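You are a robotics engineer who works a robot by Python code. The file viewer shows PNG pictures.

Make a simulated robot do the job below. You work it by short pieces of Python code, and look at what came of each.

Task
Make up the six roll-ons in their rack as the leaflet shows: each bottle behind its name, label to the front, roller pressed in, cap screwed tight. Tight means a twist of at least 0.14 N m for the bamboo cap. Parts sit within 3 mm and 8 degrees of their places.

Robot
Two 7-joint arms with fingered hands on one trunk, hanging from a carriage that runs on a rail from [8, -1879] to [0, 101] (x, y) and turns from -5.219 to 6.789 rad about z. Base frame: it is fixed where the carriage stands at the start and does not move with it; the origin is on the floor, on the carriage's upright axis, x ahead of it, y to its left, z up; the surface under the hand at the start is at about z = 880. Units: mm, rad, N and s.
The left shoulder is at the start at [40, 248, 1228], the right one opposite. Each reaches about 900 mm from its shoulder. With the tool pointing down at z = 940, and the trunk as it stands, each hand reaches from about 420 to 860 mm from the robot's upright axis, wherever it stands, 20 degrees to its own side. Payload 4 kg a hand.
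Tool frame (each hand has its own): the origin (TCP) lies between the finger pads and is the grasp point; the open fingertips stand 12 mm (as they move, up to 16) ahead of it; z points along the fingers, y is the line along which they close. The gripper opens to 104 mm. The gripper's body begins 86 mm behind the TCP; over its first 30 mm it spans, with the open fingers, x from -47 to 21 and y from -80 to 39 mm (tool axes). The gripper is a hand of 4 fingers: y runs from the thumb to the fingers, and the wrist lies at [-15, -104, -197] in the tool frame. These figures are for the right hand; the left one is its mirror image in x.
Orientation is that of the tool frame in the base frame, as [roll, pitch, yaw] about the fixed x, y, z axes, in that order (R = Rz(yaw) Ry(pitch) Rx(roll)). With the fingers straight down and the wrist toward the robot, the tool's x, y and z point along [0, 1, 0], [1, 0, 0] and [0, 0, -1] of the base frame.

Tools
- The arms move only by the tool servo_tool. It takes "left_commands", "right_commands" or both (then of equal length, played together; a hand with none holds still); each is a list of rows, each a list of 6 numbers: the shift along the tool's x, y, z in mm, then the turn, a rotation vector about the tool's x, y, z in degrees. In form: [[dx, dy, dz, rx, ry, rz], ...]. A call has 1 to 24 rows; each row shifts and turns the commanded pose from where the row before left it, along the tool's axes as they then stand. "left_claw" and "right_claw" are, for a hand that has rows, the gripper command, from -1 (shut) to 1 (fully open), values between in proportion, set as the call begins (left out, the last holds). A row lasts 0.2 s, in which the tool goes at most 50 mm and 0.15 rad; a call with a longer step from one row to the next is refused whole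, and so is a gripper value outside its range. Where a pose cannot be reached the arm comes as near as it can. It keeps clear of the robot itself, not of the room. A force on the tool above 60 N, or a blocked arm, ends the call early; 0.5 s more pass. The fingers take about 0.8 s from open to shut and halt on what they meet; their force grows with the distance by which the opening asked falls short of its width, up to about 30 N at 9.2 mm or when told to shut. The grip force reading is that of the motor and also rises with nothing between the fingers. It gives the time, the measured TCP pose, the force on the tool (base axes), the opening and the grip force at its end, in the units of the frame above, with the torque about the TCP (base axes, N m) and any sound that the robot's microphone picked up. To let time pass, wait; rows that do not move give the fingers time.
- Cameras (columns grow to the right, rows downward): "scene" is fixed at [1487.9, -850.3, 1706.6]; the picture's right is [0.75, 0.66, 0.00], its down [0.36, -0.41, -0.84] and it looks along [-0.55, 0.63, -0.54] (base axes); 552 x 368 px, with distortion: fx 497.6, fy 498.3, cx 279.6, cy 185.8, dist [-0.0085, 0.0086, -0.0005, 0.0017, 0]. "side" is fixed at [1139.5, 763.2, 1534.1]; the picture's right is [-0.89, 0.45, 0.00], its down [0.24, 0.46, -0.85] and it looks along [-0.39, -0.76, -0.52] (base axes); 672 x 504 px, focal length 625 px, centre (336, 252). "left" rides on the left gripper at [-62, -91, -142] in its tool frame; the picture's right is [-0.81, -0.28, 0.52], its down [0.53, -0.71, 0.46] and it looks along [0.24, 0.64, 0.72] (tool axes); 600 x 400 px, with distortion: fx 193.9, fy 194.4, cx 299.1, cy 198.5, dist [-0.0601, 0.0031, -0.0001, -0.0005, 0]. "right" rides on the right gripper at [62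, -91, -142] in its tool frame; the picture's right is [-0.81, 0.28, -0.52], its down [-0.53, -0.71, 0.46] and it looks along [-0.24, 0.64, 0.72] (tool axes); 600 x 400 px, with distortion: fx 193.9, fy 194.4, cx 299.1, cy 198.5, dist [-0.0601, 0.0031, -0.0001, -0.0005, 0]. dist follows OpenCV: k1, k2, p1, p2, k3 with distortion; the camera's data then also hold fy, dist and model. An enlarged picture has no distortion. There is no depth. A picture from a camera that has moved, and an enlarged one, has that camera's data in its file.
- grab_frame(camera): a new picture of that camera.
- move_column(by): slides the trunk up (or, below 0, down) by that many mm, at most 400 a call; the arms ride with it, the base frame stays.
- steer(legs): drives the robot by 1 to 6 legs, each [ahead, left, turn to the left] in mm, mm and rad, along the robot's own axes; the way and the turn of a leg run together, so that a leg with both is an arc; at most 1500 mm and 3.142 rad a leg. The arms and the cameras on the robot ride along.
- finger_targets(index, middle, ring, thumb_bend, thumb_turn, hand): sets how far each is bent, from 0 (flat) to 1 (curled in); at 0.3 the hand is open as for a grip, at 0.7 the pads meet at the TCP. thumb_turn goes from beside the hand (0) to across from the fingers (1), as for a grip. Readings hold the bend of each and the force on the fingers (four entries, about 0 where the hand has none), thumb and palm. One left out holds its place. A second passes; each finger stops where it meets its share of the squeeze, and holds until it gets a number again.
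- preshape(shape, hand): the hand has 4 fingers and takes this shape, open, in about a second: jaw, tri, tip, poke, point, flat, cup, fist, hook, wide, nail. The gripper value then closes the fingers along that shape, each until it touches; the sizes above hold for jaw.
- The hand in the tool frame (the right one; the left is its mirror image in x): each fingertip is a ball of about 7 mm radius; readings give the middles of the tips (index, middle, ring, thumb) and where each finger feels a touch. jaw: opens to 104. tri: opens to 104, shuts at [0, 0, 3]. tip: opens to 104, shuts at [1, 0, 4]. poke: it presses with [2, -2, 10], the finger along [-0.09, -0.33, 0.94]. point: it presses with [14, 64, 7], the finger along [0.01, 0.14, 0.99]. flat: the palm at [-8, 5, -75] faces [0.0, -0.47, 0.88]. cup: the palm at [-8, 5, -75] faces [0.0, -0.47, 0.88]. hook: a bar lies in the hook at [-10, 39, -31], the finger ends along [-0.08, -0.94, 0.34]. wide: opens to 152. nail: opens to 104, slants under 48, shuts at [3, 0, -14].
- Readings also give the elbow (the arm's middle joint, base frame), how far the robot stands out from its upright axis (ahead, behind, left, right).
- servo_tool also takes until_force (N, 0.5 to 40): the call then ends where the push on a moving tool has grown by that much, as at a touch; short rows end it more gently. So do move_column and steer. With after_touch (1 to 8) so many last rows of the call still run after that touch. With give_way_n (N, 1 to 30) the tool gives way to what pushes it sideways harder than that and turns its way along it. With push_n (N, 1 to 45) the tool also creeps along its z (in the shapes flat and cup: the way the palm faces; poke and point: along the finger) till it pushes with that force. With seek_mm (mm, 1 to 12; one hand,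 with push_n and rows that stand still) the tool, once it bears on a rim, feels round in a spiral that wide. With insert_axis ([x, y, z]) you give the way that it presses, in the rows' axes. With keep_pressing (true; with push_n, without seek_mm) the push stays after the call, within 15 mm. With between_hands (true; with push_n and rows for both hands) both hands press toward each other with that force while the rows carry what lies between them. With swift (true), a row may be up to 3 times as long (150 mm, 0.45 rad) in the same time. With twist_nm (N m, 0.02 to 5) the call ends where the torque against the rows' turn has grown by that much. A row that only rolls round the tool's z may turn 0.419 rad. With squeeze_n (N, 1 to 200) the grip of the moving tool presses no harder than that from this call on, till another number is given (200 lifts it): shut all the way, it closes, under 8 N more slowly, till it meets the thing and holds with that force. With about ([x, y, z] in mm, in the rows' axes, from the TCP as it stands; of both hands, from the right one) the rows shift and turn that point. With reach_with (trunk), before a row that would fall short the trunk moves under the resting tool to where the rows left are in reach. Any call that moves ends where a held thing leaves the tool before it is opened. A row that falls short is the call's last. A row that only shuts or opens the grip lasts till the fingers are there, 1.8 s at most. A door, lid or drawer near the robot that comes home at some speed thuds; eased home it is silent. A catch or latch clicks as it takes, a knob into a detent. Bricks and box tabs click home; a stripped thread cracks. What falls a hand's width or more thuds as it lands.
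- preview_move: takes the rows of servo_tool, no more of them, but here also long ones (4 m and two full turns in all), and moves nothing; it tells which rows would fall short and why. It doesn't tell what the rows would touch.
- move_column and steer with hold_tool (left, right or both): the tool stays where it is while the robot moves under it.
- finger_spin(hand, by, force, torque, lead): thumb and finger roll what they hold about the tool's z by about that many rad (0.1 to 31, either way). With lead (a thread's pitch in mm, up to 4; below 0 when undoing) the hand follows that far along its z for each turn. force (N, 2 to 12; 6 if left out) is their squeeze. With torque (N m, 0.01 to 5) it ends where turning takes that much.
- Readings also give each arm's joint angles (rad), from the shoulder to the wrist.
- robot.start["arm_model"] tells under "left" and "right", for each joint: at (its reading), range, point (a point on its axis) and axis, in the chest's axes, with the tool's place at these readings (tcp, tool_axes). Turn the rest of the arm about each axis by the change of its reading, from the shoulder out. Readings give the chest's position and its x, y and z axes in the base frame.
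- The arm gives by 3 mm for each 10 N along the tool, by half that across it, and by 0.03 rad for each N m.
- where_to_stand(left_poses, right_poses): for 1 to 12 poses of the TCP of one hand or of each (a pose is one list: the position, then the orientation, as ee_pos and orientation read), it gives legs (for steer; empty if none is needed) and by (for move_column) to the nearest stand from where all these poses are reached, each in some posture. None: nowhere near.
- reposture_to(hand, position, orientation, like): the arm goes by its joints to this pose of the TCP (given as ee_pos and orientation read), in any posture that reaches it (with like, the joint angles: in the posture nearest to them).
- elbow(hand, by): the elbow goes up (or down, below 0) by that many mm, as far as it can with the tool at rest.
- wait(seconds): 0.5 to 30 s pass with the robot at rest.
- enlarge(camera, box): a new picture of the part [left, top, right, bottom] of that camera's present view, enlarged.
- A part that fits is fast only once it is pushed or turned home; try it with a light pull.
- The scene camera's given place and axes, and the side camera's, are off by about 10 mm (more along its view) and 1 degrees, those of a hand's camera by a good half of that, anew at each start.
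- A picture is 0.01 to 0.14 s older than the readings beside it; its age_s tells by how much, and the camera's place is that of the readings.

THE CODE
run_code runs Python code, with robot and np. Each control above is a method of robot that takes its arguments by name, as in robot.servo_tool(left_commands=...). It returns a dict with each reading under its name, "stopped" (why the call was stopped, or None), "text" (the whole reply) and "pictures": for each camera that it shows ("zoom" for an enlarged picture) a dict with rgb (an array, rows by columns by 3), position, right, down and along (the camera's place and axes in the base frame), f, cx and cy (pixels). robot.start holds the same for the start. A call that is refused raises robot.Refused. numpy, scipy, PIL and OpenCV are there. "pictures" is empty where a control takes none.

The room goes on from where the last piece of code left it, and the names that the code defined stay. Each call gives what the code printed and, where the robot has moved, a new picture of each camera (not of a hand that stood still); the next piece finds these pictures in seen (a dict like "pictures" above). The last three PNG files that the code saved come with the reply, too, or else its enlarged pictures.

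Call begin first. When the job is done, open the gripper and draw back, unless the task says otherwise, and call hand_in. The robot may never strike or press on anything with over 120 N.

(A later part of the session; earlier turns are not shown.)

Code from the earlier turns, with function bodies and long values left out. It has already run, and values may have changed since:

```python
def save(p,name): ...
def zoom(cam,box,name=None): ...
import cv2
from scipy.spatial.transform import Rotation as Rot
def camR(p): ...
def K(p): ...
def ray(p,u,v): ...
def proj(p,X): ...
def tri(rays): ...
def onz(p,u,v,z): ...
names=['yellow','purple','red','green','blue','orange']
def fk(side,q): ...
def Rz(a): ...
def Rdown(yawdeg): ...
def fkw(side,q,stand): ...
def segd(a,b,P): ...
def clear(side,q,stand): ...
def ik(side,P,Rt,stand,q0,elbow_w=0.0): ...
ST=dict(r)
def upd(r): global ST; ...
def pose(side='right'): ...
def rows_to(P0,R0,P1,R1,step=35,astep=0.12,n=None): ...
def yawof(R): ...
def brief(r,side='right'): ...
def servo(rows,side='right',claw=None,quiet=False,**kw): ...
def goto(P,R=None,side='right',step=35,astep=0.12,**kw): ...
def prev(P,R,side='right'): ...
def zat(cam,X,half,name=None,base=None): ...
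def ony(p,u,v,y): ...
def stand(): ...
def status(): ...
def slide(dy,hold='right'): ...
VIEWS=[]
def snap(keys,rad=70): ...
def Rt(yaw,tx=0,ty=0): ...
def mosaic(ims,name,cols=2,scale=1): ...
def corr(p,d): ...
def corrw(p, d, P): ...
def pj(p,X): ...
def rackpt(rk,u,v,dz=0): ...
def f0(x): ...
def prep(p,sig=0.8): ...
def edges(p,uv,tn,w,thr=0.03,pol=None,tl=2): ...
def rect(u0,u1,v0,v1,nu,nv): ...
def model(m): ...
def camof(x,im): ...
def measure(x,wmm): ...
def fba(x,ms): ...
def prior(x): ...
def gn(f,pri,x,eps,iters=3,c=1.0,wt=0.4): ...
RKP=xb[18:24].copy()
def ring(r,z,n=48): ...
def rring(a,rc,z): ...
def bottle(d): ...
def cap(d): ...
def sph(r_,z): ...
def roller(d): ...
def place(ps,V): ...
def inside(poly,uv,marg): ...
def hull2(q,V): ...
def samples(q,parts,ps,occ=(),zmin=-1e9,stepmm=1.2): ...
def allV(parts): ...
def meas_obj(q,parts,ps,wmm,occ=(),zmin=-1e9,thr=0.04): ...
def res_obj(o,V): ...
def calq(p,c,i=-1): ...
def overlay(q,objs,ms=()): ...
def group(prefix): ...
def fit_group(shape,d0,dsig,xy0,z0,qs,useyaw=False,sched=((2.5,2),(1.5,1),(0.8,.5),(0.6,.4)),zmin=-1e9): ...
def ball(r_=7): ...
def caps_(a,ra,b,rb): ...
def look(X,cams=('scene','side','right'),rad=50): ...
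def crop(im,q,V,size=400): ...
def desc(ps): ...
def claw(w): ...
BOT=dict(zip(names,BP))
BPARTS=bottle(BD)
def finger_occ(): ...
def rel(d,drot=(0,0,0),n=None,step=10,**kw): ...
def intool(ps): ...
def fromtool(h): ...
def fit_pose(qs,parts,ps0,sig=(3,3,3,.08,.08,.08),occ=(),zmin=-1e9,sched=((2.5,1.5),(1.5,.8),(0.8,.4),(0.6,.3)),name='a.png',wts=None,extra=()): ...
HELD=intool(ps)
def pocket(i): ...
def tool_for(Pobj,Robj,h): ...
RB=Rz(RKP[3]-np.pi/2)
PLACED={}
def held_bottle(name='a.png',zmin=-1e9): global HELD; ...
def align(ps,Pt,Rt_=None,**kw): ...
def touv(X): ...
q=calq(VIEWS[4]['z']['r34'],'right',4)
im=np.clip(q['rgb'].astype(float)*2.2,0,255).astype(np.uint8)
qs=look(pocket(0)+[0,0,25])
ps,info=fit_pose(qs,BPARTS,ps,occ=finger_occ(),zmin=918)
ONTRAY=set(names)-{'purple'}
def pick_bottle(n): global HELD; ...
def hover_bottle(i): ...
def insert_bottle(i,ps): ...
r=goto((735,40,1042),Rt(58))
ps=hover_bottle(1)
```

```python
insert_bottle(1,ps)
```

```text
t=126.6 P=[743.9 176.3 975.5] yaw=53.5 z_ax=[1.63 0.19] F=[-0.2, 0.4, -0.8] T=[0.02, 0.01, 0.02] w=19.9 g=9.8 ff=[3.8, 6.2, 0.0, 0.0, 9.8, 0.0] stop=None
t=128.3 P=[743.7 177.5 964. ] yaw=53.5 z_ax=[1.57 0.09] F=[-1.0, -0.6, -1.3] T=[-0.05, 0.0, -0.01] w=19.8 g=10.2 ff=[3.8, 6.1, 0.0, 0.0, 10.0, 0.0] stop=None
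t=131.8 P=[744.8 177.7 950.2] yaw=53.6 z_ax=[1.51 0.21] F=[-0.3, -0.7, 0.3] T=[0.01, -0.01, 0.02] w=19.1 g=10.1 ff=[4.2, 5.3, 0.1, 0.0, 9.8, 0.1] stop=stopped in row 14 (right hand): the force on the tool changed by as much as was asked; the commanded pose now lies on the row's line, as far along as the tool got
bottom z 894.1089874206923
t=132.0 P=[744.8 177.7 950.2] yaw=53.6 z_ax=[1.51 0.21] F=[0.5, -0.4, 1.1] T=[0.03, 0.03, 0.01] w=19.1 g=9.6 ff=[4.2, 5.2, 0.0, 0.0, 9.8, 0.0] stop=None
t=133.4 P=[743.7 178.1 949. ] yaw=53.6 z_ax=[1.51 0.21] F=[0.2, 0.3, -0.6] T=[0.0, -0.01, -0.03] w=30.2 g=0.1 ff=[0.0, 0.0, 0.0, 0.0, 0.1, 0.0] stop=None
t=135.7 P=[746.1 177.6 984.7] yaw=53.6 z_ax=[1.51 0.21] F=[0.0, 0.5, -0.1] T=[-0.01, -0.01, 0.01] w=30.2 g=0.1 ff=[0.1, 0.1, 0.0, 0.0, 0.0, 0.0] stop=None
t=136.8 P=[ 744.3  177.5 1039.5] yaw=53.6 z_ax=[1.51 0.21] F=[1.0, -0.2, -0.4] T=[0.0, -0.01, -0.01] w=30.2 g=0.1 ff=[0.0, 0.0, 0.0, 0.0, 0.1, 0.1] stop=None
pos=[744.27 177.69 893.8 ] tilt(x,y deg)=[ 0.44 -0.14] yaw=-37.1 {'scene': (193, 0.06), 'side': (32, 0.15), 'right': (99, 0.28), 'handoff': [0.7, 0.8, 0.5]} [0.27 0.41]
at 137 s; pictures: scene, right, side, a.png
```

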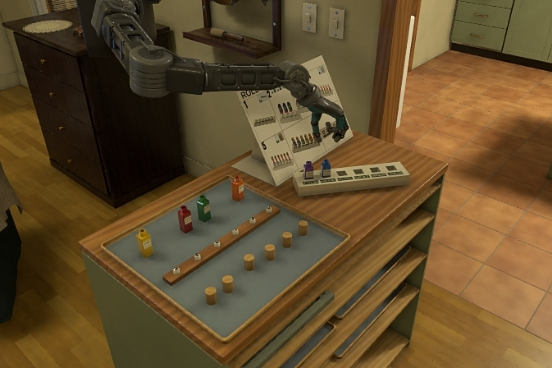

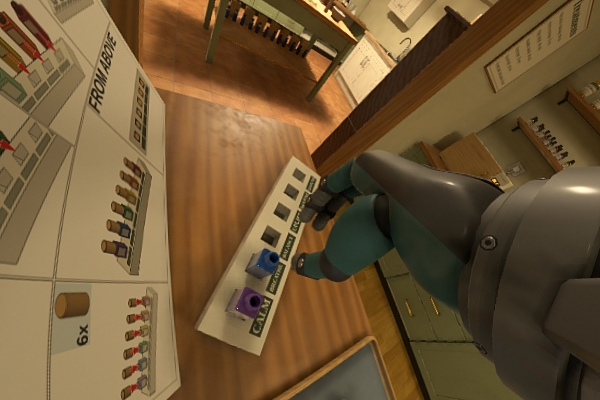

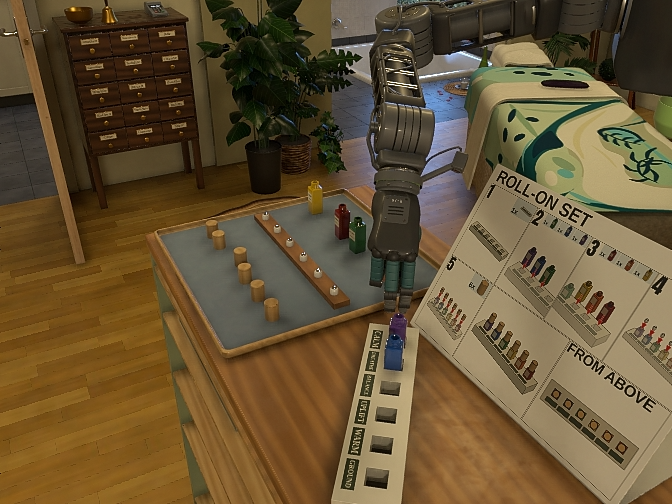

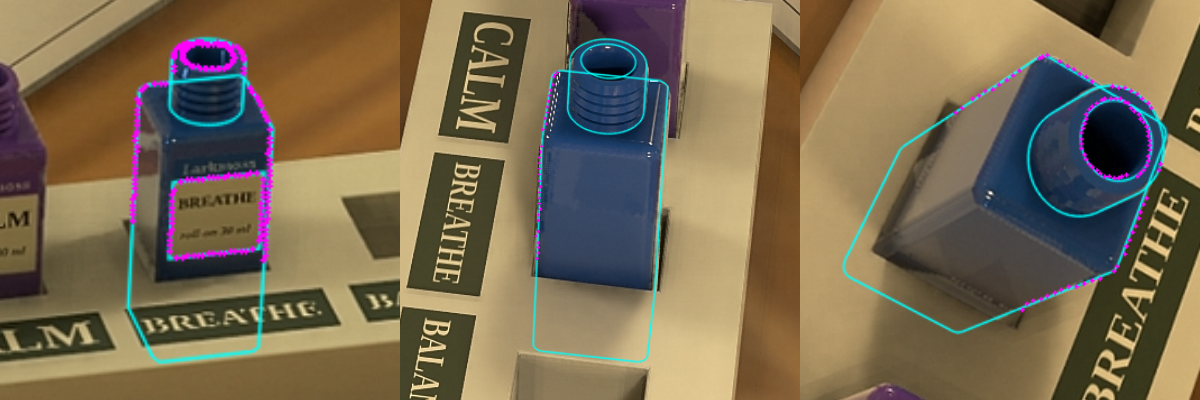

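```python
r=goto((735,40,1042),Rt(58)); r=goto((690,-90,1030),Rt(75))
r=slide(-140)
ps=pick_bottle('green')
r=goto((700,-70,1042),Rt(70)); r=slide(160); r=goto((745,60,1044),Rt(58))
ps=hover_bottle(2)
```

```text
t=138.0 P=[ 736.    40.9 1041.6] yaw=58.1 z_ax=[0.31 0.39] F=[-0.8, -0.4, 0.2] T=[0.01, 0.01, -0.01] w=30.2 g=0.1 ff=[0.0, 0.0, 0.0, 0.0, 0.1, 0.0] stop=None
t=139.2 P=[ 688.4  -92.4 1031.1] yaw=75.0 z_ax=[ 0.26 -0.34] F=[0.1, -0.4, -0.1] T=[0.03, -0.01, 0.04] w=30.2 g=0.0 ff=[0.0, 0.0, 0.1, 0.0, 0.1, 0.0] stop=None
t=142.9 P=[ 688.2  -92.2 1031. ] yaw=75.0 z_ax=[ 0.18 -0.44] F=[0.0, 0.3, 0.4] T=[-0.02, 0.0, 0.01] w=30.2 g=0.1 ff=[0.1, 0.1, 0.0, 0.0, 0.0, 0.0] stop=None
stand [ -91.2     0.75 1345.5 ] q [1.004, 1.51, -1.285, 1.696, 1.833, -0.717, -0.559] elbow [449.7, -446.8, 1327.2] {'upper': 473, 'fore': 331, 'hand': 196, 'cam': 257} Lelbow [-129.9, 439.5, 1282.7]
t=144.2 P=[ 604.9 -179.1 1004.5] yaw=93.2 z_ax=[0.11 0.04] F=[0.3, -0.2, 0.5] T=[-0.01, 0.02, 0.01] w=33.5 g=0.1 ff=[0.1, 0.2, 0.1, 0.1, 0.0, 0.1] stop=None
stand [ -91.1     0.75 1345.5 ] q [0.911, 1.763, -1.4, 1.868, 2.239, -0.703, -1.213] elbow [402.4, -500.2, 1369.0] {'upper': 475, 'fore': 378, 'hand': 248, 'cam': 344} Lelbow [-133.2, 439.6, 1277.2]
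t=145.1 P=[ 605.9 -178.4  973.4] yaw=93.2 z_ax=[ 0.01 -0.09] F=[0.6, -0.2, -0.7] T=[0.01, 0.0, -0.02] w=33.5 g=0.2 ff=[0.0, 0.0, 0.1, 0.0, 0.1, 0.0] stop=None
offset [ -1.68  -0.4  -86.84] {'right': (148, 0.14), 'handoff': [-0.0, -0.0, -0.0]}
t=145.8 P=[ 604.3 -178.6  974.6] yaw=93.2 z_ax=[ 0.12 -0.08] F=[0.2, 0.0, 0.5] T=[-0.04, 0.03, 0.0] w=33.5 g=0.0 ff=[0.0, 0.0, 0.0, 0.1, 0.1, 0.0] stop=None
t=147.8 P=[ 604.7 -177.8  943.5] yaw=93.2 z_ax=[ 0.01 -0.09] F=[1.2, -0.6, -0.1] T=[-0.01, -0.01, -0.03] w=33.5 g=0.1 ff=[0.1, 0.1, 0.1, 0.0, 0.1, 0.0] stop=None
t=149.5 P=[ 604.5 -177.8  943.3] yaw=93.2 z_ax=[ 0.01 -0.09] F=[-0.3, 0.9, -0.2] T=[-0.02, -0.03, 0.01] w=20.5 g=10.0 ff=[5.0, 5.3, 0.0, 0.0, 10.3, 0.0] stop=None
[[8.0, 16.7, 3.7], [-9.3, 17.1, 3.8], [-25.2, -6.8, -62.8], [0.2, -18.8, 2.6]]
t=150.3 P=[ 604.3 -178.2  950.9] yaw=93.1 z_ax=[ 0.06 -0.03] F=[-0.2, 0.4, -0.5] T=[0.0, 0.01, -0.01] w=20.8 g=10.6 ff=[5.0, 4.9, 0.0, 0.0, 10.0, 0.0] stop=None
t=151.8 P=[ 604.2 -179.6 1038.1] yaw=93.1 z_ax=[-0.19  0.25] F=[0.3, 1.0, -1.1] T=[-0.03, 0.01, 0.0] w=20.8 g=10.2 ff=[5.0, 4.8, 0.0, 0.0, 9.9, 0.1] stop=None
pos=[ 605.18 -178.19  982.43] tilt(x,y deg)=[-0.79  0.48] yaw=3.2 {'scene': (175, 0.19), 'side': (127, 0.1), 'right': (69, 0.08), 'handoff': [0.1, 0.5, 0.3]}
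t=153.3 P=[ 700.9  -68.6 1041.6] yaw=70.1 z_ax=[-0.27 -0.24] F=[-0.6, 0.0, -0.9] T=[0.0, 0.01, -0.01] w=19.3 g=10.4 ff=[4.9, 4.8, 0.1, 0.0, 9.6, 0.0] stop=None
t=157.3 P=[ 701.1  -68.6 1041.6] yaw=70.2 z_ax=[-0.22 -0.26] F=[0.5, 0.1, -0.4] T=[0.0, -0.02, 0.01] w=19.9 g=9.9 ff=[6.0, 4.1, 0.1, 0.0, 10.3, 0.1] stop=None
stand [  68.5     0.75 1339.5 ] q [0.881, 1.784, -1.281, 1.672, 2.222, -0.696, -0.929] elbow [400.2, -339.4, 1371.6] {'upper': 383, 'fore': 317, 'hand': 187, 'cam': 235} Lelbow [-127.5, 596.8, 1276.4]
t=158.8 P=[ 744.3   58.6 1043.5] yaw=58.2 z_ax=[ 0.19 -0.01] F=[-1.0, 1.0, -1.0] T=[-0.02, 0.0, -0.01] w=19.9 g=10.3 ff=[5.7, 4.8, 0.1, 0.0, 10.6, 0.0] stop=None
t=160.3 P=[ 775.   218.6 1045.5] yaw=52.1 z_ax=[-0.68  1.08] F=[-0.6, -0.2, -0.7] T=[0.01, -0.03, 0.02] w=19.9 g=10.0 ff=[5.3, 5.0, 0.0, 0.0, 10.5, 0.1] stop=None
stand [  67.7     0.75 1339.7 ] q [1.091, 1.009, -1.122, 1.306, 1.278, -0.885, 0.105] elbow [507.0, -155.8, 1261.8] {'upper': 249, 'fore': 181, 'hand': 194, 'cam': 174} Lelbow [-126.6, 598.0, 1277.9]
t=162.0 P=[774.8 218.8 982.4] yaw=52.1 z_ax=[-0.01  1.57] F=[-0.3, 0.0, -1.0] T=[-0.01, -0.02, 0.04] w=19.9 g=10.3 ff=[5.5, 5.0, 0.0, 0.0, 10.5, 0.0] stop=None
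stand [  68.6     0.75 1345.6 ] q [0.99, 0.962, -1.136, 1.229, 1.255, -0.745, 0.077] elbow [497.5, -143.3, 1244.3] {'upper': 234, 'fore': 156, 'hand': 163, 'cam': 142} Lelbow [-129.9, 597.1, 1282.5]
pos=[773.3  219.21 926.15] tilt(x,y deg)=[ 0.76 -1.07] yaw=-36.8 {'scene': (216, 0.09), 'side': (56, 0.15), 'right': (76, 0.15), 'handoff': [-0.0, 0.3, 0.0]}
t=162.9 P=[775.8 219.6 974.2] yaw=51.0 z_ax=[1.14 0.23] F=[0.1, 0.4, -0.6] T=[0.0, -0.01, -0.02] w=19.9 g=10.1 ff=[5.4, 5.0, 0.0, 0.1, 10.5, 0.1] stop=None
pos=[775.5  218.99 918.74] tilt(x,y deg)=[-0.16  0.1 ] yaw=-38.0 {'scene': (219, 0.09), 'side': (53, 0.38), 'right': (79, 0.15), 'handoff': [0.0, -0.8, -0.2]}
err [-0.08  0.15  2.22]
at 163 s; pictures: scene, right, left, side, a.png
```

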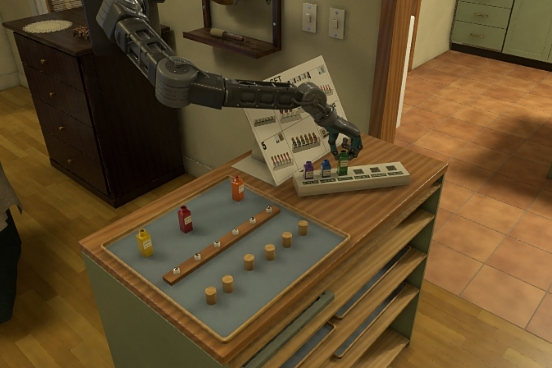

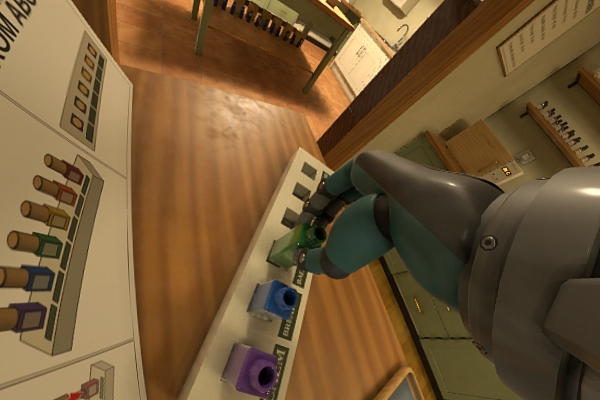

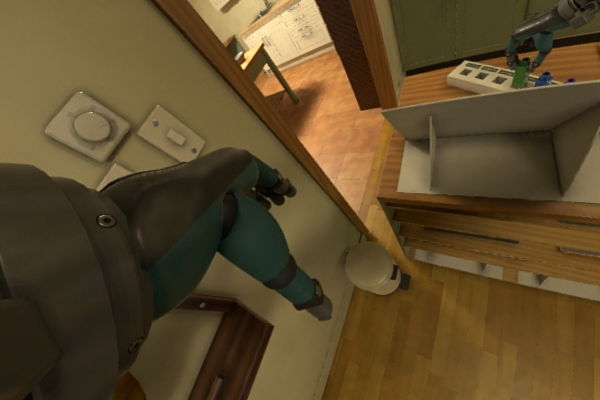

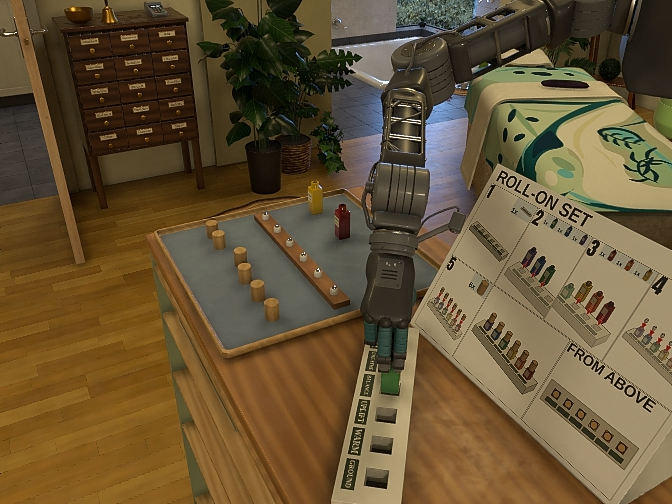

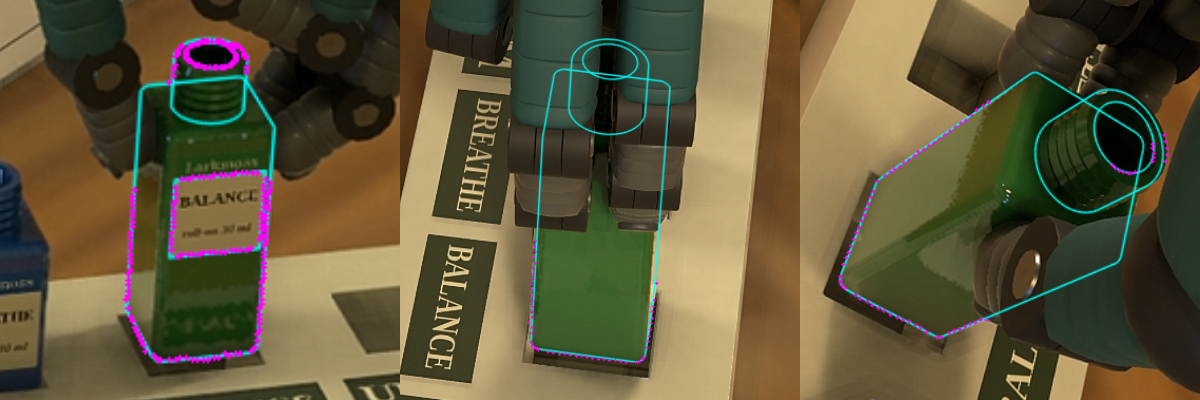

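```python
insert_bottle(2,ps); status()
import shutil; shutil.copy('a.png','b.png')
r=goto((745,60,1044),Rt(58)); r=goto((700,-120,1035),Rt(72))
r=slide(-330); 
r=goto((660,-300,1020),Rt(85)); status()
ps=pick_bottle('yellow')
```

```text
t=163.3 P=[775.9 219.7 974.5] yaw=51.0 z_ax=[1.14 0.23] F=[0.3, 0.6, -0.6] T=[0.02, 0.03, 0.01] w=19.9 g=10.2 ff=[5.4, 5.0, 0.0, 0.0, 10.5, 0.0] stop=None
t=165.2 P=[774.6 218.8 964.2] yaw=51.0 z_ax=[1.14 0.23] F=[-0.4, 0.7, -1.3] T=[-0.04, -0.01, 0.01] w=19.8 g=9.9 ff=[5.2, 4.7, 0.0, 0.1, 9.9, 0.1] stop=None
t=168.7 P=[775.9 218.7 949.6] yaw=51.0 z_ax=[1.14 0.23] F=[-0.8, -0.6, 0.7] T=[-0.05, -0.02, 0.0] w=19.8 g=10.0 ff=[5.4, 4.8, 0.1, 0.1, 10.5, 0.0] stop=stopped in row 14 (right hand): the force on the tool changed by as much as was asked; the commanded pose now lies on the row's line, as far along as the tool got
bottom z 894.1438218340948
t=168.9 P=[775.8 218.7 949.6] yaw=51.0 z_ax=[1.14 0.23] F=[0.2, -0.4, 1.3] T=[0.0, -0.03, 0.03] w=19.8 g=10.3 ff=[5.4, 4.8, 0.0, 0.0, 10.5, 0.0] stop=None
t=170.2 P=[775.9 219.8 948.2] yaw=51.0 z_ax=[1.14 0.23] F=[0.1, 0.0, -0.4] T=[-0.02, 0.0, 0.02] w=30.1 g=0.1 ff=[0.1, 0.0, 0.0, 0.1, 0.0, 0.1] stop=None
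t=172.4 P=[775.7 219.4 982.9] yaw=51.2 z_ax=[0.96 0.37] F=[-0.1, -0.9, 0.6] T=[0.01, 0.0, 0.03] w=29.6 g=0.1 ff=[0.1, 0.0, 0.0, 0.0, 0.0, 0.0] stop=None
t=173.5 P=[ 777.   218.7 1039.6] yaw=51.0 z_ax=[1.05 0.3 ] F=[0.2, -0.2, -0.8] T=[0.0, 0.02, 0.04] w=29.6 g=0.1 ff=[0.0, 0.0, 0.1, 0.1, 0.1, 0.0] stop=None
pos=[775.68 218.02 893.82] tilt(x,y deg)=[-0.08  0.39] yaw=-38.5 {'scene': (192, 0.1), 'side': (31, 0.28), 'right': (98, 0.19), 'handoff': [-0.5, 0.1, -0.2]} [-0.59  0.59]
stand [  68.6     0.75 1345.5 ] q [1.049, 0.997, -1.091, 1.312, 1.197, -0.874, 0.147] elbow [507.1, -155.3, 1259.7] {'upper': 247, 'fore': 175, 'hand': 193, 'cam': 169} Lelbow [-129.9, 597.1, 1282.5]
t=174.9 P=[ 746.4   60.4 1045.2] yaw=58.1 z_ax=[ 0.05 -0.14] F=[0.6, 1.3, -0.4] T=[-0.02, -0.01, 0.01] w=29.6 g=0.0 ff=[0.1, 0.0, 0.0, 0.1, 0.0, 0.1] stop=None
t=176.7 P=[ 698.4 -119.6 1033.5] yaw=72.3 z_ax=[0.1  0.31] F=[-0.6, -0.3, 0.2] T=[0.02, -0.03, -0.02] w=29.6 g=0.1 ff=[0.0, 0.0, 0.0, 0.0, 0.1, 0.0] stop=None
t=184.1 P=[ 698.2 -120.  1033.4] yaw=72.1 z_ax=[-0.17  0.21] F=[-0.1, -0.8, 0.0] T=[0.0, 0.02, 0.0] w=29.6 g=0.0 ff=[0.0, 0.1, 0.0, 0.0, 0.0, 0.0] stop=None
stand [-261.7     0.75 1345.4 ] q [0.974, 1.122, -1.089, 1.527, 1.457, -0.857, -0.211] elbow [495.2, -522.5, 1265.4] {'upper': 580, 'fore': 357, 'hand': 224, 'cam': 282} Lelbow [-130.8, 264.8, 1280.2]
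t=185.7 P=[ 660.2 -301.2 1021.9] yaw=84.9 z_ax=[0.42 0.17] F=[-0.9, -0.4, 1.1] T=[-0.01, -0.03, -0.04] w=29.6 g=0.1 ff=[0.0, 0.0, 0.1, 0.0, 0.0, 0.0] stop=None
stand [-261.6     0.75 1345.4 ] q [0.7, 1.614, -1.07, 1.742, 2.073, -0.71, -0.916] elbow [435.9, -643.6, 1345.9] {'upper': 601, 'fore': 508, 'hand': 377, 'cam': 463} Lelbow [-130.8, 264.8, 1280.2]
t=186.7 P=[ 605.9 -370.4 1003. ] yaw=88.7 z_ax=[-0.29 -0.31] F=[0.1, -0.6, 0.1] T=[-0.01, -0.01, -0.01] w=33.8 g=0.0 ff=[0.0, 0.1, 0.1, 0.0, 0.1, 0.1] stop=None
stand [-261.7     0.75 1345.4 ] q [0.675, 1.829, -1.248, 1.883, 2.365, -0.616, -1.267] elbow [397.3, -671.1, 1391.9] {'upper': 601, 'fore': 559, 'hand': 440, 'cam': 529} Lelbow [-130.8, 264.8, 1280.2]
t=187.7 P=[ 607.4 -370.9  974.7] yaw=88.6 z_ax=[-0.06 -0.03] F=[1.5, -0.4, 0.1] T=[0.0, 0.0, -0.02] w=33.8 g=0.1 ff=[0.0, 0.0, 0.0, 0.1, 0.1, 0.0] stop=None
offset [ -1.55   0.49 -88.14] {'right': (140, 0.11), 'handoff': [-0.0, 0.0, -0.0]}
t=188.1 P=[ 604.6 -370.5  974.2] yaw=88.6 z_ax=[ 0.06 -0.04] F=[-0.5, -0.7, 0.1] T=[0.02, 0.02, 0.01] w=33.8 g=0.0 ff=[0.1, 0.0, 0.0, 0.0, 0.0, 0.0] stop=None
t=190.3 P=[ 604.6 -370.3  943.7] yaw=88.6 z_ax=[-0.06 -0.03] F=[0.6, -0.7, -0.3] T=[-0.01, -0.01, 0.03] w=33.8 g=0.0 ff=[0.0, 0.0, 0.0, 0.0, 0.1, 0.0] stop=None
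t=191.6 P=[ 604.7 -370.2  943.2] yaw=88.6 z_ax=[-0.06 -0.03] F=[0.7, -0.3, 0.3] T=[0.01, -0.01, -0.02] w=20.0 g=9.8 ff=[5.2, 4.5, 0.0, 0.1, 9.8, 0.0] stop=None
[[9.5, 16.8, 3.9], [-8.3, 16.9, 4.1], [-25.1, -7.4, -58.3], [0.1, -18.6, 2.4]]
t=192.5 P=[ 604.1 -369.4  950.4] yaw=88.6 z_ax=[-0.06 -0.03] F=[-0.3, 0.4, -0.3] T=[-0.02, -0.02, 0.02] w=19.3 g=10.1 ff=[5.6, 4.7, 0.1, 0.0, 10.4, 0.0] stop=None
t=193.9 P=[ 604.4 -370.9 1037. ] yaw=88.6 z_ax=[ 0.06 -0.09] F=[0.3, 0.1, -0.4] T=[0.03, 0.02, 0.01] w=19.3 g=10.1 ff=[5.6, 4.8, 0.0, 0.0, 10.3, 0.0] stop=None
pos=[ 607.15 -371.24  982.57] tilt(x,y deg)=[-0.38  0.47] yaw=0.7 {'scene': (191, 0.11), 'side': (123, 0.26), 'right': (69, 0.24), 'handoff': [-1.4, 0.9, -0.0]}
at 194 s; pictures: scene, right, left, side, b.png, a.png
```

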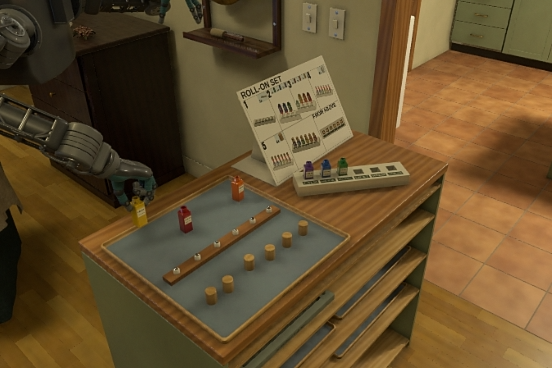

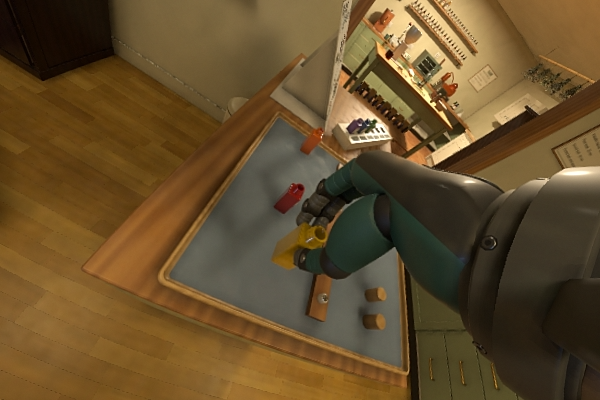

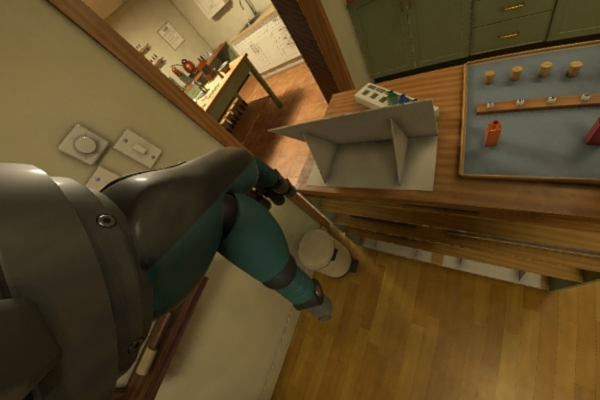

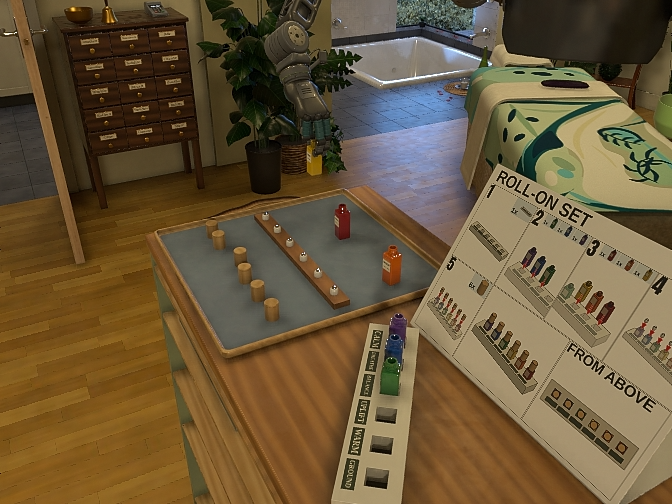

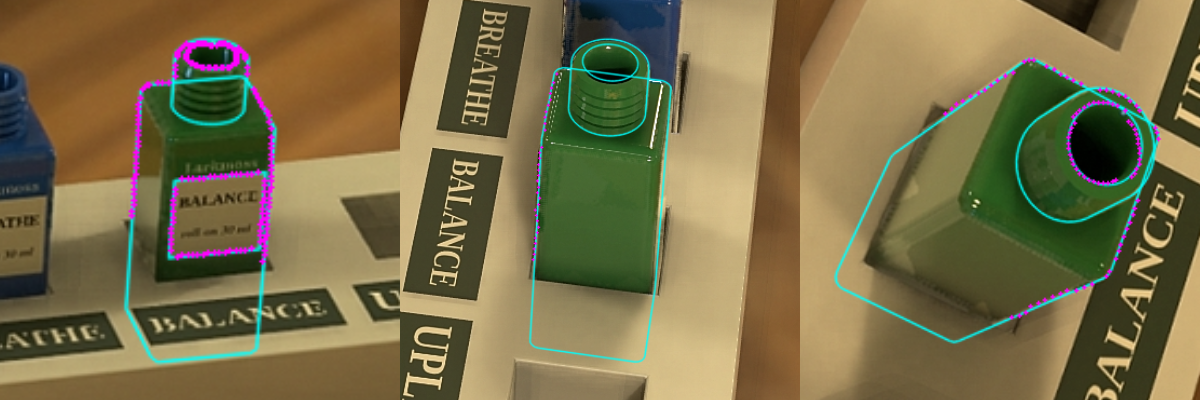

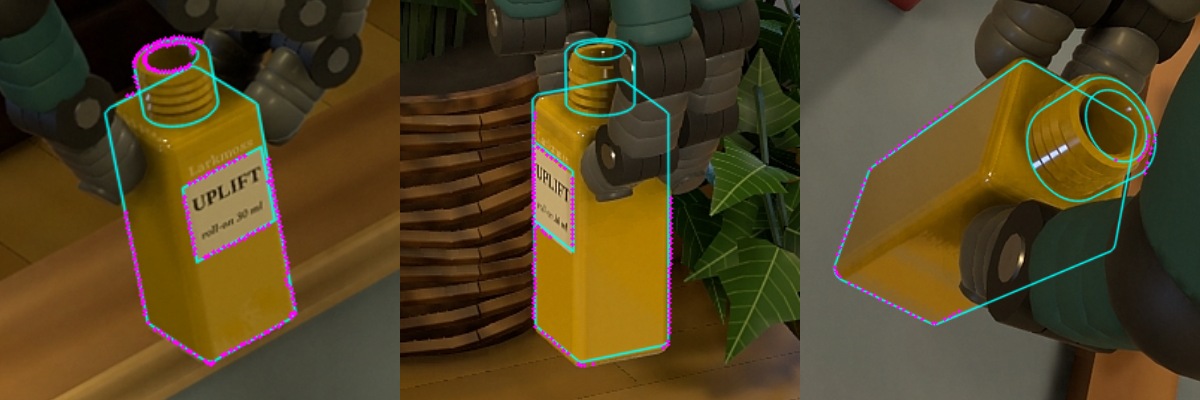

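```python
def turn_to(h):
    d=h-stand()[1]
    if abs(d)>0.03: r=upd(robot.steer(legs=[[0,0,float(d)]],hold_tool='right')); status()
def slide_to(y):
    d=y-stand()[0]
    if abs(d)>8: slide(d)
r=goto((700,-130,1042),Rt(70)); slide_to(20); r=goto((780,80,1046),Rt(56)); slide_to(60); turn_to(1.05)
ps=hover_bottle(3)
```

```text
t=196.0 P=[ 698.3 -128.6 1043.5] yaw=70.3 z_ax=[-0.47  0.21] F=[0.0, -0.6, -0.9] T=[0.01, 0.01, -0.01] w=19.4 g=10.3 ff=[6.1, 4.3, 0.0, 0.0, 10.1, 0.0] stop=None
t=202.3 P=[ 699.  -129.5 1043.1] yaw=70.4 z_ax=[-0.29  0.2 ] F=[-0.3, -0.7, 0.5] T=[0.04, 0.01, 0.01] w=19.5 g=9.7 ff=[6.2, 3.7, 0.0, 0.0, 10.1, 0.0] stop=None
stand [  21.1     0.75 1346.6 ] q [0.691, 1.813, -1.162, 1.656, 2.368, -0.661, -1.049] elbow [400.2, -382.5, 1391.0] {'upper': 410, 'fore': 366, 'hand': 234, 'cam': 289} Lelbow [-130.3, 548.2, 1281.6]
t=204.2 P=[ 780.9   82.5 1046.4] yaw=56.0 z_ax=[-0.37  0.07] F=[-0.4, 0.1, -0.2] T=[0.01, -0.01, 0.03] w=18.6 g=9.9 ff=[6.3, 3.5, 0.0, 0.0, 9.8, 0.1] stop=None
t=206.0 P=[ 780.7   81.  1045.9] yaw=56.2 z_ax=[0.16 0.35] F=[-0.2, -0.1, -0.6] T=[0.02, -0.06, 0.01] w=19.4 g=10.3 ff=[5.9, 4.2, 0.1, 0.0, 10.0, 0.0] stop=None
stand [  59.9     0.75 1345.8 ] q [0.78, 1.274, -0.855, 1.426, 1.494, -0.848, -0.201] elbow [475.0, -253.6, 1275.7] {'upper': 327, 'fore': 247, 'hand': 199, 'cam': 182} Lelbow [-130.5, 589.1, 1281.4]
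stand [  59.9     1.05 1345.8 ] q [0.6, 1.874, -1.148, 1.625, 2.115, -0.421, -0.415] elbow [494.9, -213.7, 1409.9] {'upper': 322, 'fore': 262, 'hand': 199, 'cam': 182} Lelbow [-282.0, 526.9, 1283.5]
t=210.9 P=[ 803.5  261.9 1043.8] yaw=50.3 z_ax=[-0.1  0.5] F=[0.3, 0.0, -0.9] T=[0.0, 0.02, -0.02] w=19.4 g=9.7 ff=[5.8, 4.1, 0.0, 0.1, 10.1, 0.0] stop=None
stand [  59.8     1.05 1345.9 ] q [0.642, 1.302, -0.702, 1.374, 1.257, -0.845, 0.197] elbow [540.1, -112.9, 1277.3] {'upper': 218, 'fore': 186, 'hand': 219, 'cam': 197} Lelbow [-282.0, 526.9, 1283.5]
t=212.5 P=[807.9 260.3 979.5] yaw=50.4 z_ax=[-0.03  0.59] F=[0.4, -0.5, -1.7] T=[0.01, 0.0, -0.02] w=19.4 g=9.8 ff=[5.9, 4.2, 0.0, 0.0, 10.2, 0.0] stop=None
stand [  59.8     1.05 1345.8 ] q [0.578, 1.229, -0.724, 1.278, 1.237, -0.73, 0.157] elbow [537.4, -98.7, 1252.0] {'upper': 198, 'fore': 161, 'hand': 191, 'cam': 169} Lelbow [-282.0, 526.9, 1283.5]
pos=[806.96 259.72 924.11] tilt(x,y deg)=[ 1.14 -0.15] yaw=-38.3 {'scene': (211, 0.12), 'side': (40, 0.21), 'right': (88, 0.11), 'handoff': [-0.4, -0.2, -0.1]}
t=213.1 P=[805.1 263.3 975.9] yaw=50.8 z_ax=[1.11 0.54] F=[-1.0, 0.0, -1.1] T=[0.0, 0.0, 0.01] w=19.4 g=10.5 ff=[5.8, 4.2, 0.0, 0.0, 10.0, 0.1] stop=None
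pos=[807.52 261.68 919.52] tilt(x,y deg)=[-0.07  0.04] yaw=-37.9 {'scene': (215, 0.12), 'side': (49, 0.16), 'right': (84, 0.11), 'handoff': [0.4, -0.2, 0.3]}
err [0.16 1.72 3.  ]
at 213 s; pictures: scene, right, left, side, a.png
```

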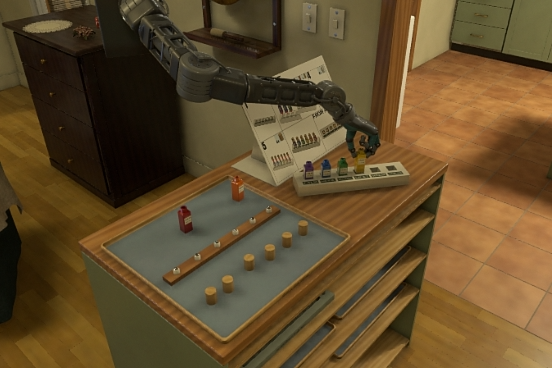

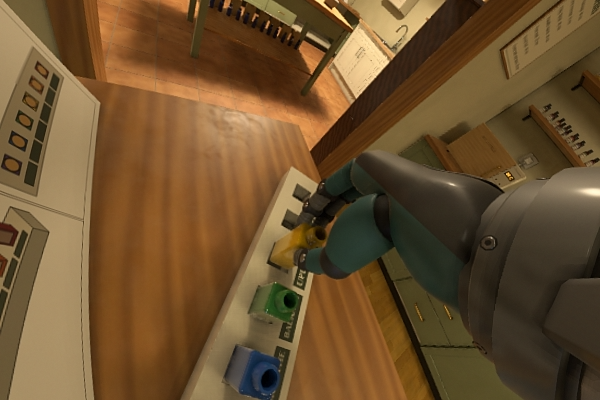

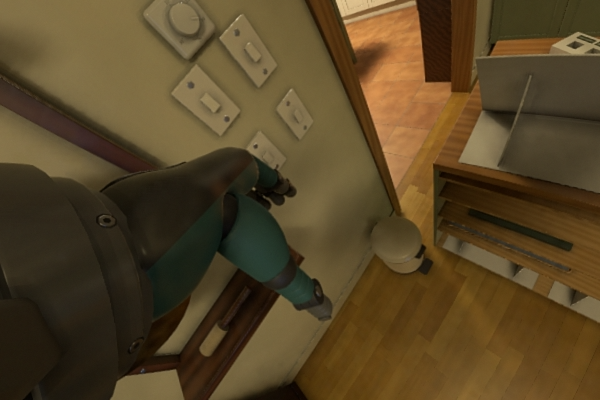

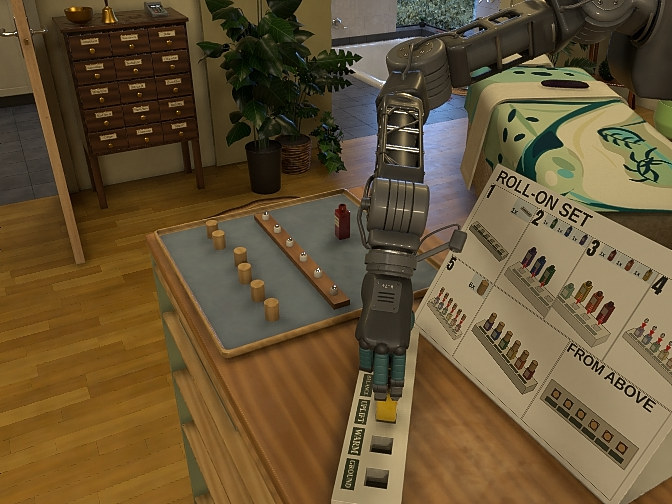

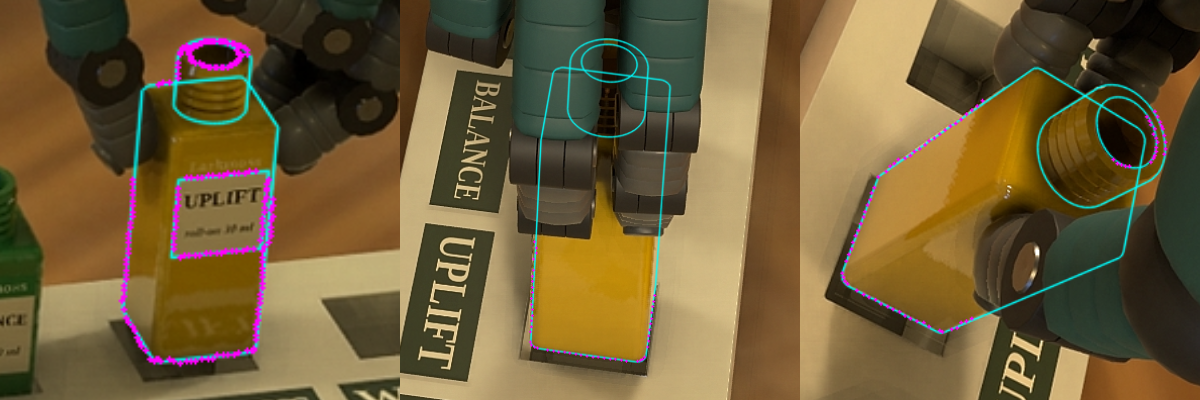

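```python
def refine_bottle(i,ps):
    for k in range(4):
        e=pocket(i)-ps[:3]
        if np.linalg.norm(e[:2])<0.8: break
        r=rel([e[0],e[1],0],n=2); ps=held_bottle(); print('err',ps[:3]-pocket(i))
    return ps
ps=refine_bottle(3,ps); insert_bottle(3,ps); status()
```

```text
t=213.7 P=[805.9 259.3 975.1] yaw=50.8 z_ax=[1.11 0.54] F=[0.3, 0.3, -0.9] T=[-0.01, -0.01, 0.02] w=19.4 g=10.3 ff=[5.9, 4.1, 0.1, 0.0, 10.1, 0.0] stop=None
pos=[807.14 259.37 919.15] tilt(x,y deg)=[ 0.03 -0.06] yaw=-37.7 {'scene': (213, 0.12), 'side': (50, 0.26), 'right': (88, 0.17), 'handoff': [0.1, -0.6, -0.0]}
err [-0.22 -0.6   2.63]
t=214.2 P=[805.9 259.3 974.9] yaw=50.8 z_ax=[1.11 0.54] F=[-0.2, 0.1, -0.5] T=[-0.01, 0.0, -0.03] w=19.4 g=9.7 ff=[5.9, 4.1, 0.0, 0.0, 10.0, 0.0] stop=None
t=216.1 P=[806.6 259.4 963.9] yaw=50.8 z_ax=[1.11 0.54] F=[-0.1, 0.2, -0.5] T=[0.01, 0.01, 0.02] w=19.4 g=10.5 ff=[6.0, 4.0, 0.0, 0.0, 10.1, 0.1] stop=None
t=219.3 P=[806.7 261.2 950. ] yaw=50.8 z_ax=[1.11 0.54] F=[0.1, 0.3, 0.6] T=[-0.01, 0.0, 0.01] w=19.2 g=9.7 ff=[6.3, 3.7, 0.0, 0.0, 10.0, 0.1] stop=stopped in row 14 (right hand): the force on the tool changed by as much as was asked; the commanded pose now lies on the row's line, as far along as the tool got
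bottom z 894.0539570682599
t=219.8 P=[806.8 261.2 949.9] yaw=50.8 z_ax=[1.11 0.54] F=[-0.6, 0.1, 1.5] T=[0.01, 0.02, 0.0] w=19.2 g=10.0 ff=[6.0, 3.7, 0.0, 0.1, 10.3, 0.1] stop=None
t=221.2 P=[807.  260.6 948.6] yaw=50.8 z_ax=[1.11 0.54] F=[0.2, -0.5, -0.3] T=[0.0, 0.02, 0.0] w=30.9 g=0.0 ff=[0.0, 0.1, 0.1, 0.0, 0.0, 0.0] stop=None
t=223.4 P=[807.3 261.6 985.7] yaw=50.8 z_ax=[1.11 0.54] F=[0.1, -1.2, -0.4] T=[-0.01, -0.04, 0.0] w=31.0 g=0.1 ff=[0.1, 0.1, 0.0, 0.0, 0.1, 0.0] stop=None
t=224.5 P=[ 807.   259.2 1040.1] yaw=50.8 z_ax=[1.11 0.54] F=[-0.4, -0.3, -0.6] T=[-0.05, -0.03, -0.01] w=31.0 g=0.0 ff=[0.0, 0.1, 0.1, 0.0, 0.0, 0.0] stop=None
pos=[807.76 258.83 893.77] tilt(x,y deg)=[-0.26  0.35] yaw=-36.2 {'scene': (188, 0.13), 'side': (32, 0.15), 'right': (100, 0.2), 'handoff': [-0.3, -0.1, -0.2]} [-0.66  1.  ]
stand [  59.9     1.05 1345.8 ] q [0.607, 1.3, -0.675, 1.374, 1.243, -0.826, 0.183] elbow [542.7, -112.5, 1273.5] {'upper': 217, 'fore': 184, 'hand': 218, 'cam': 194} Lelbow [-282.0, 526.9, 1283.5]
at 224 s; pictures: scene, right, side, a.png
```

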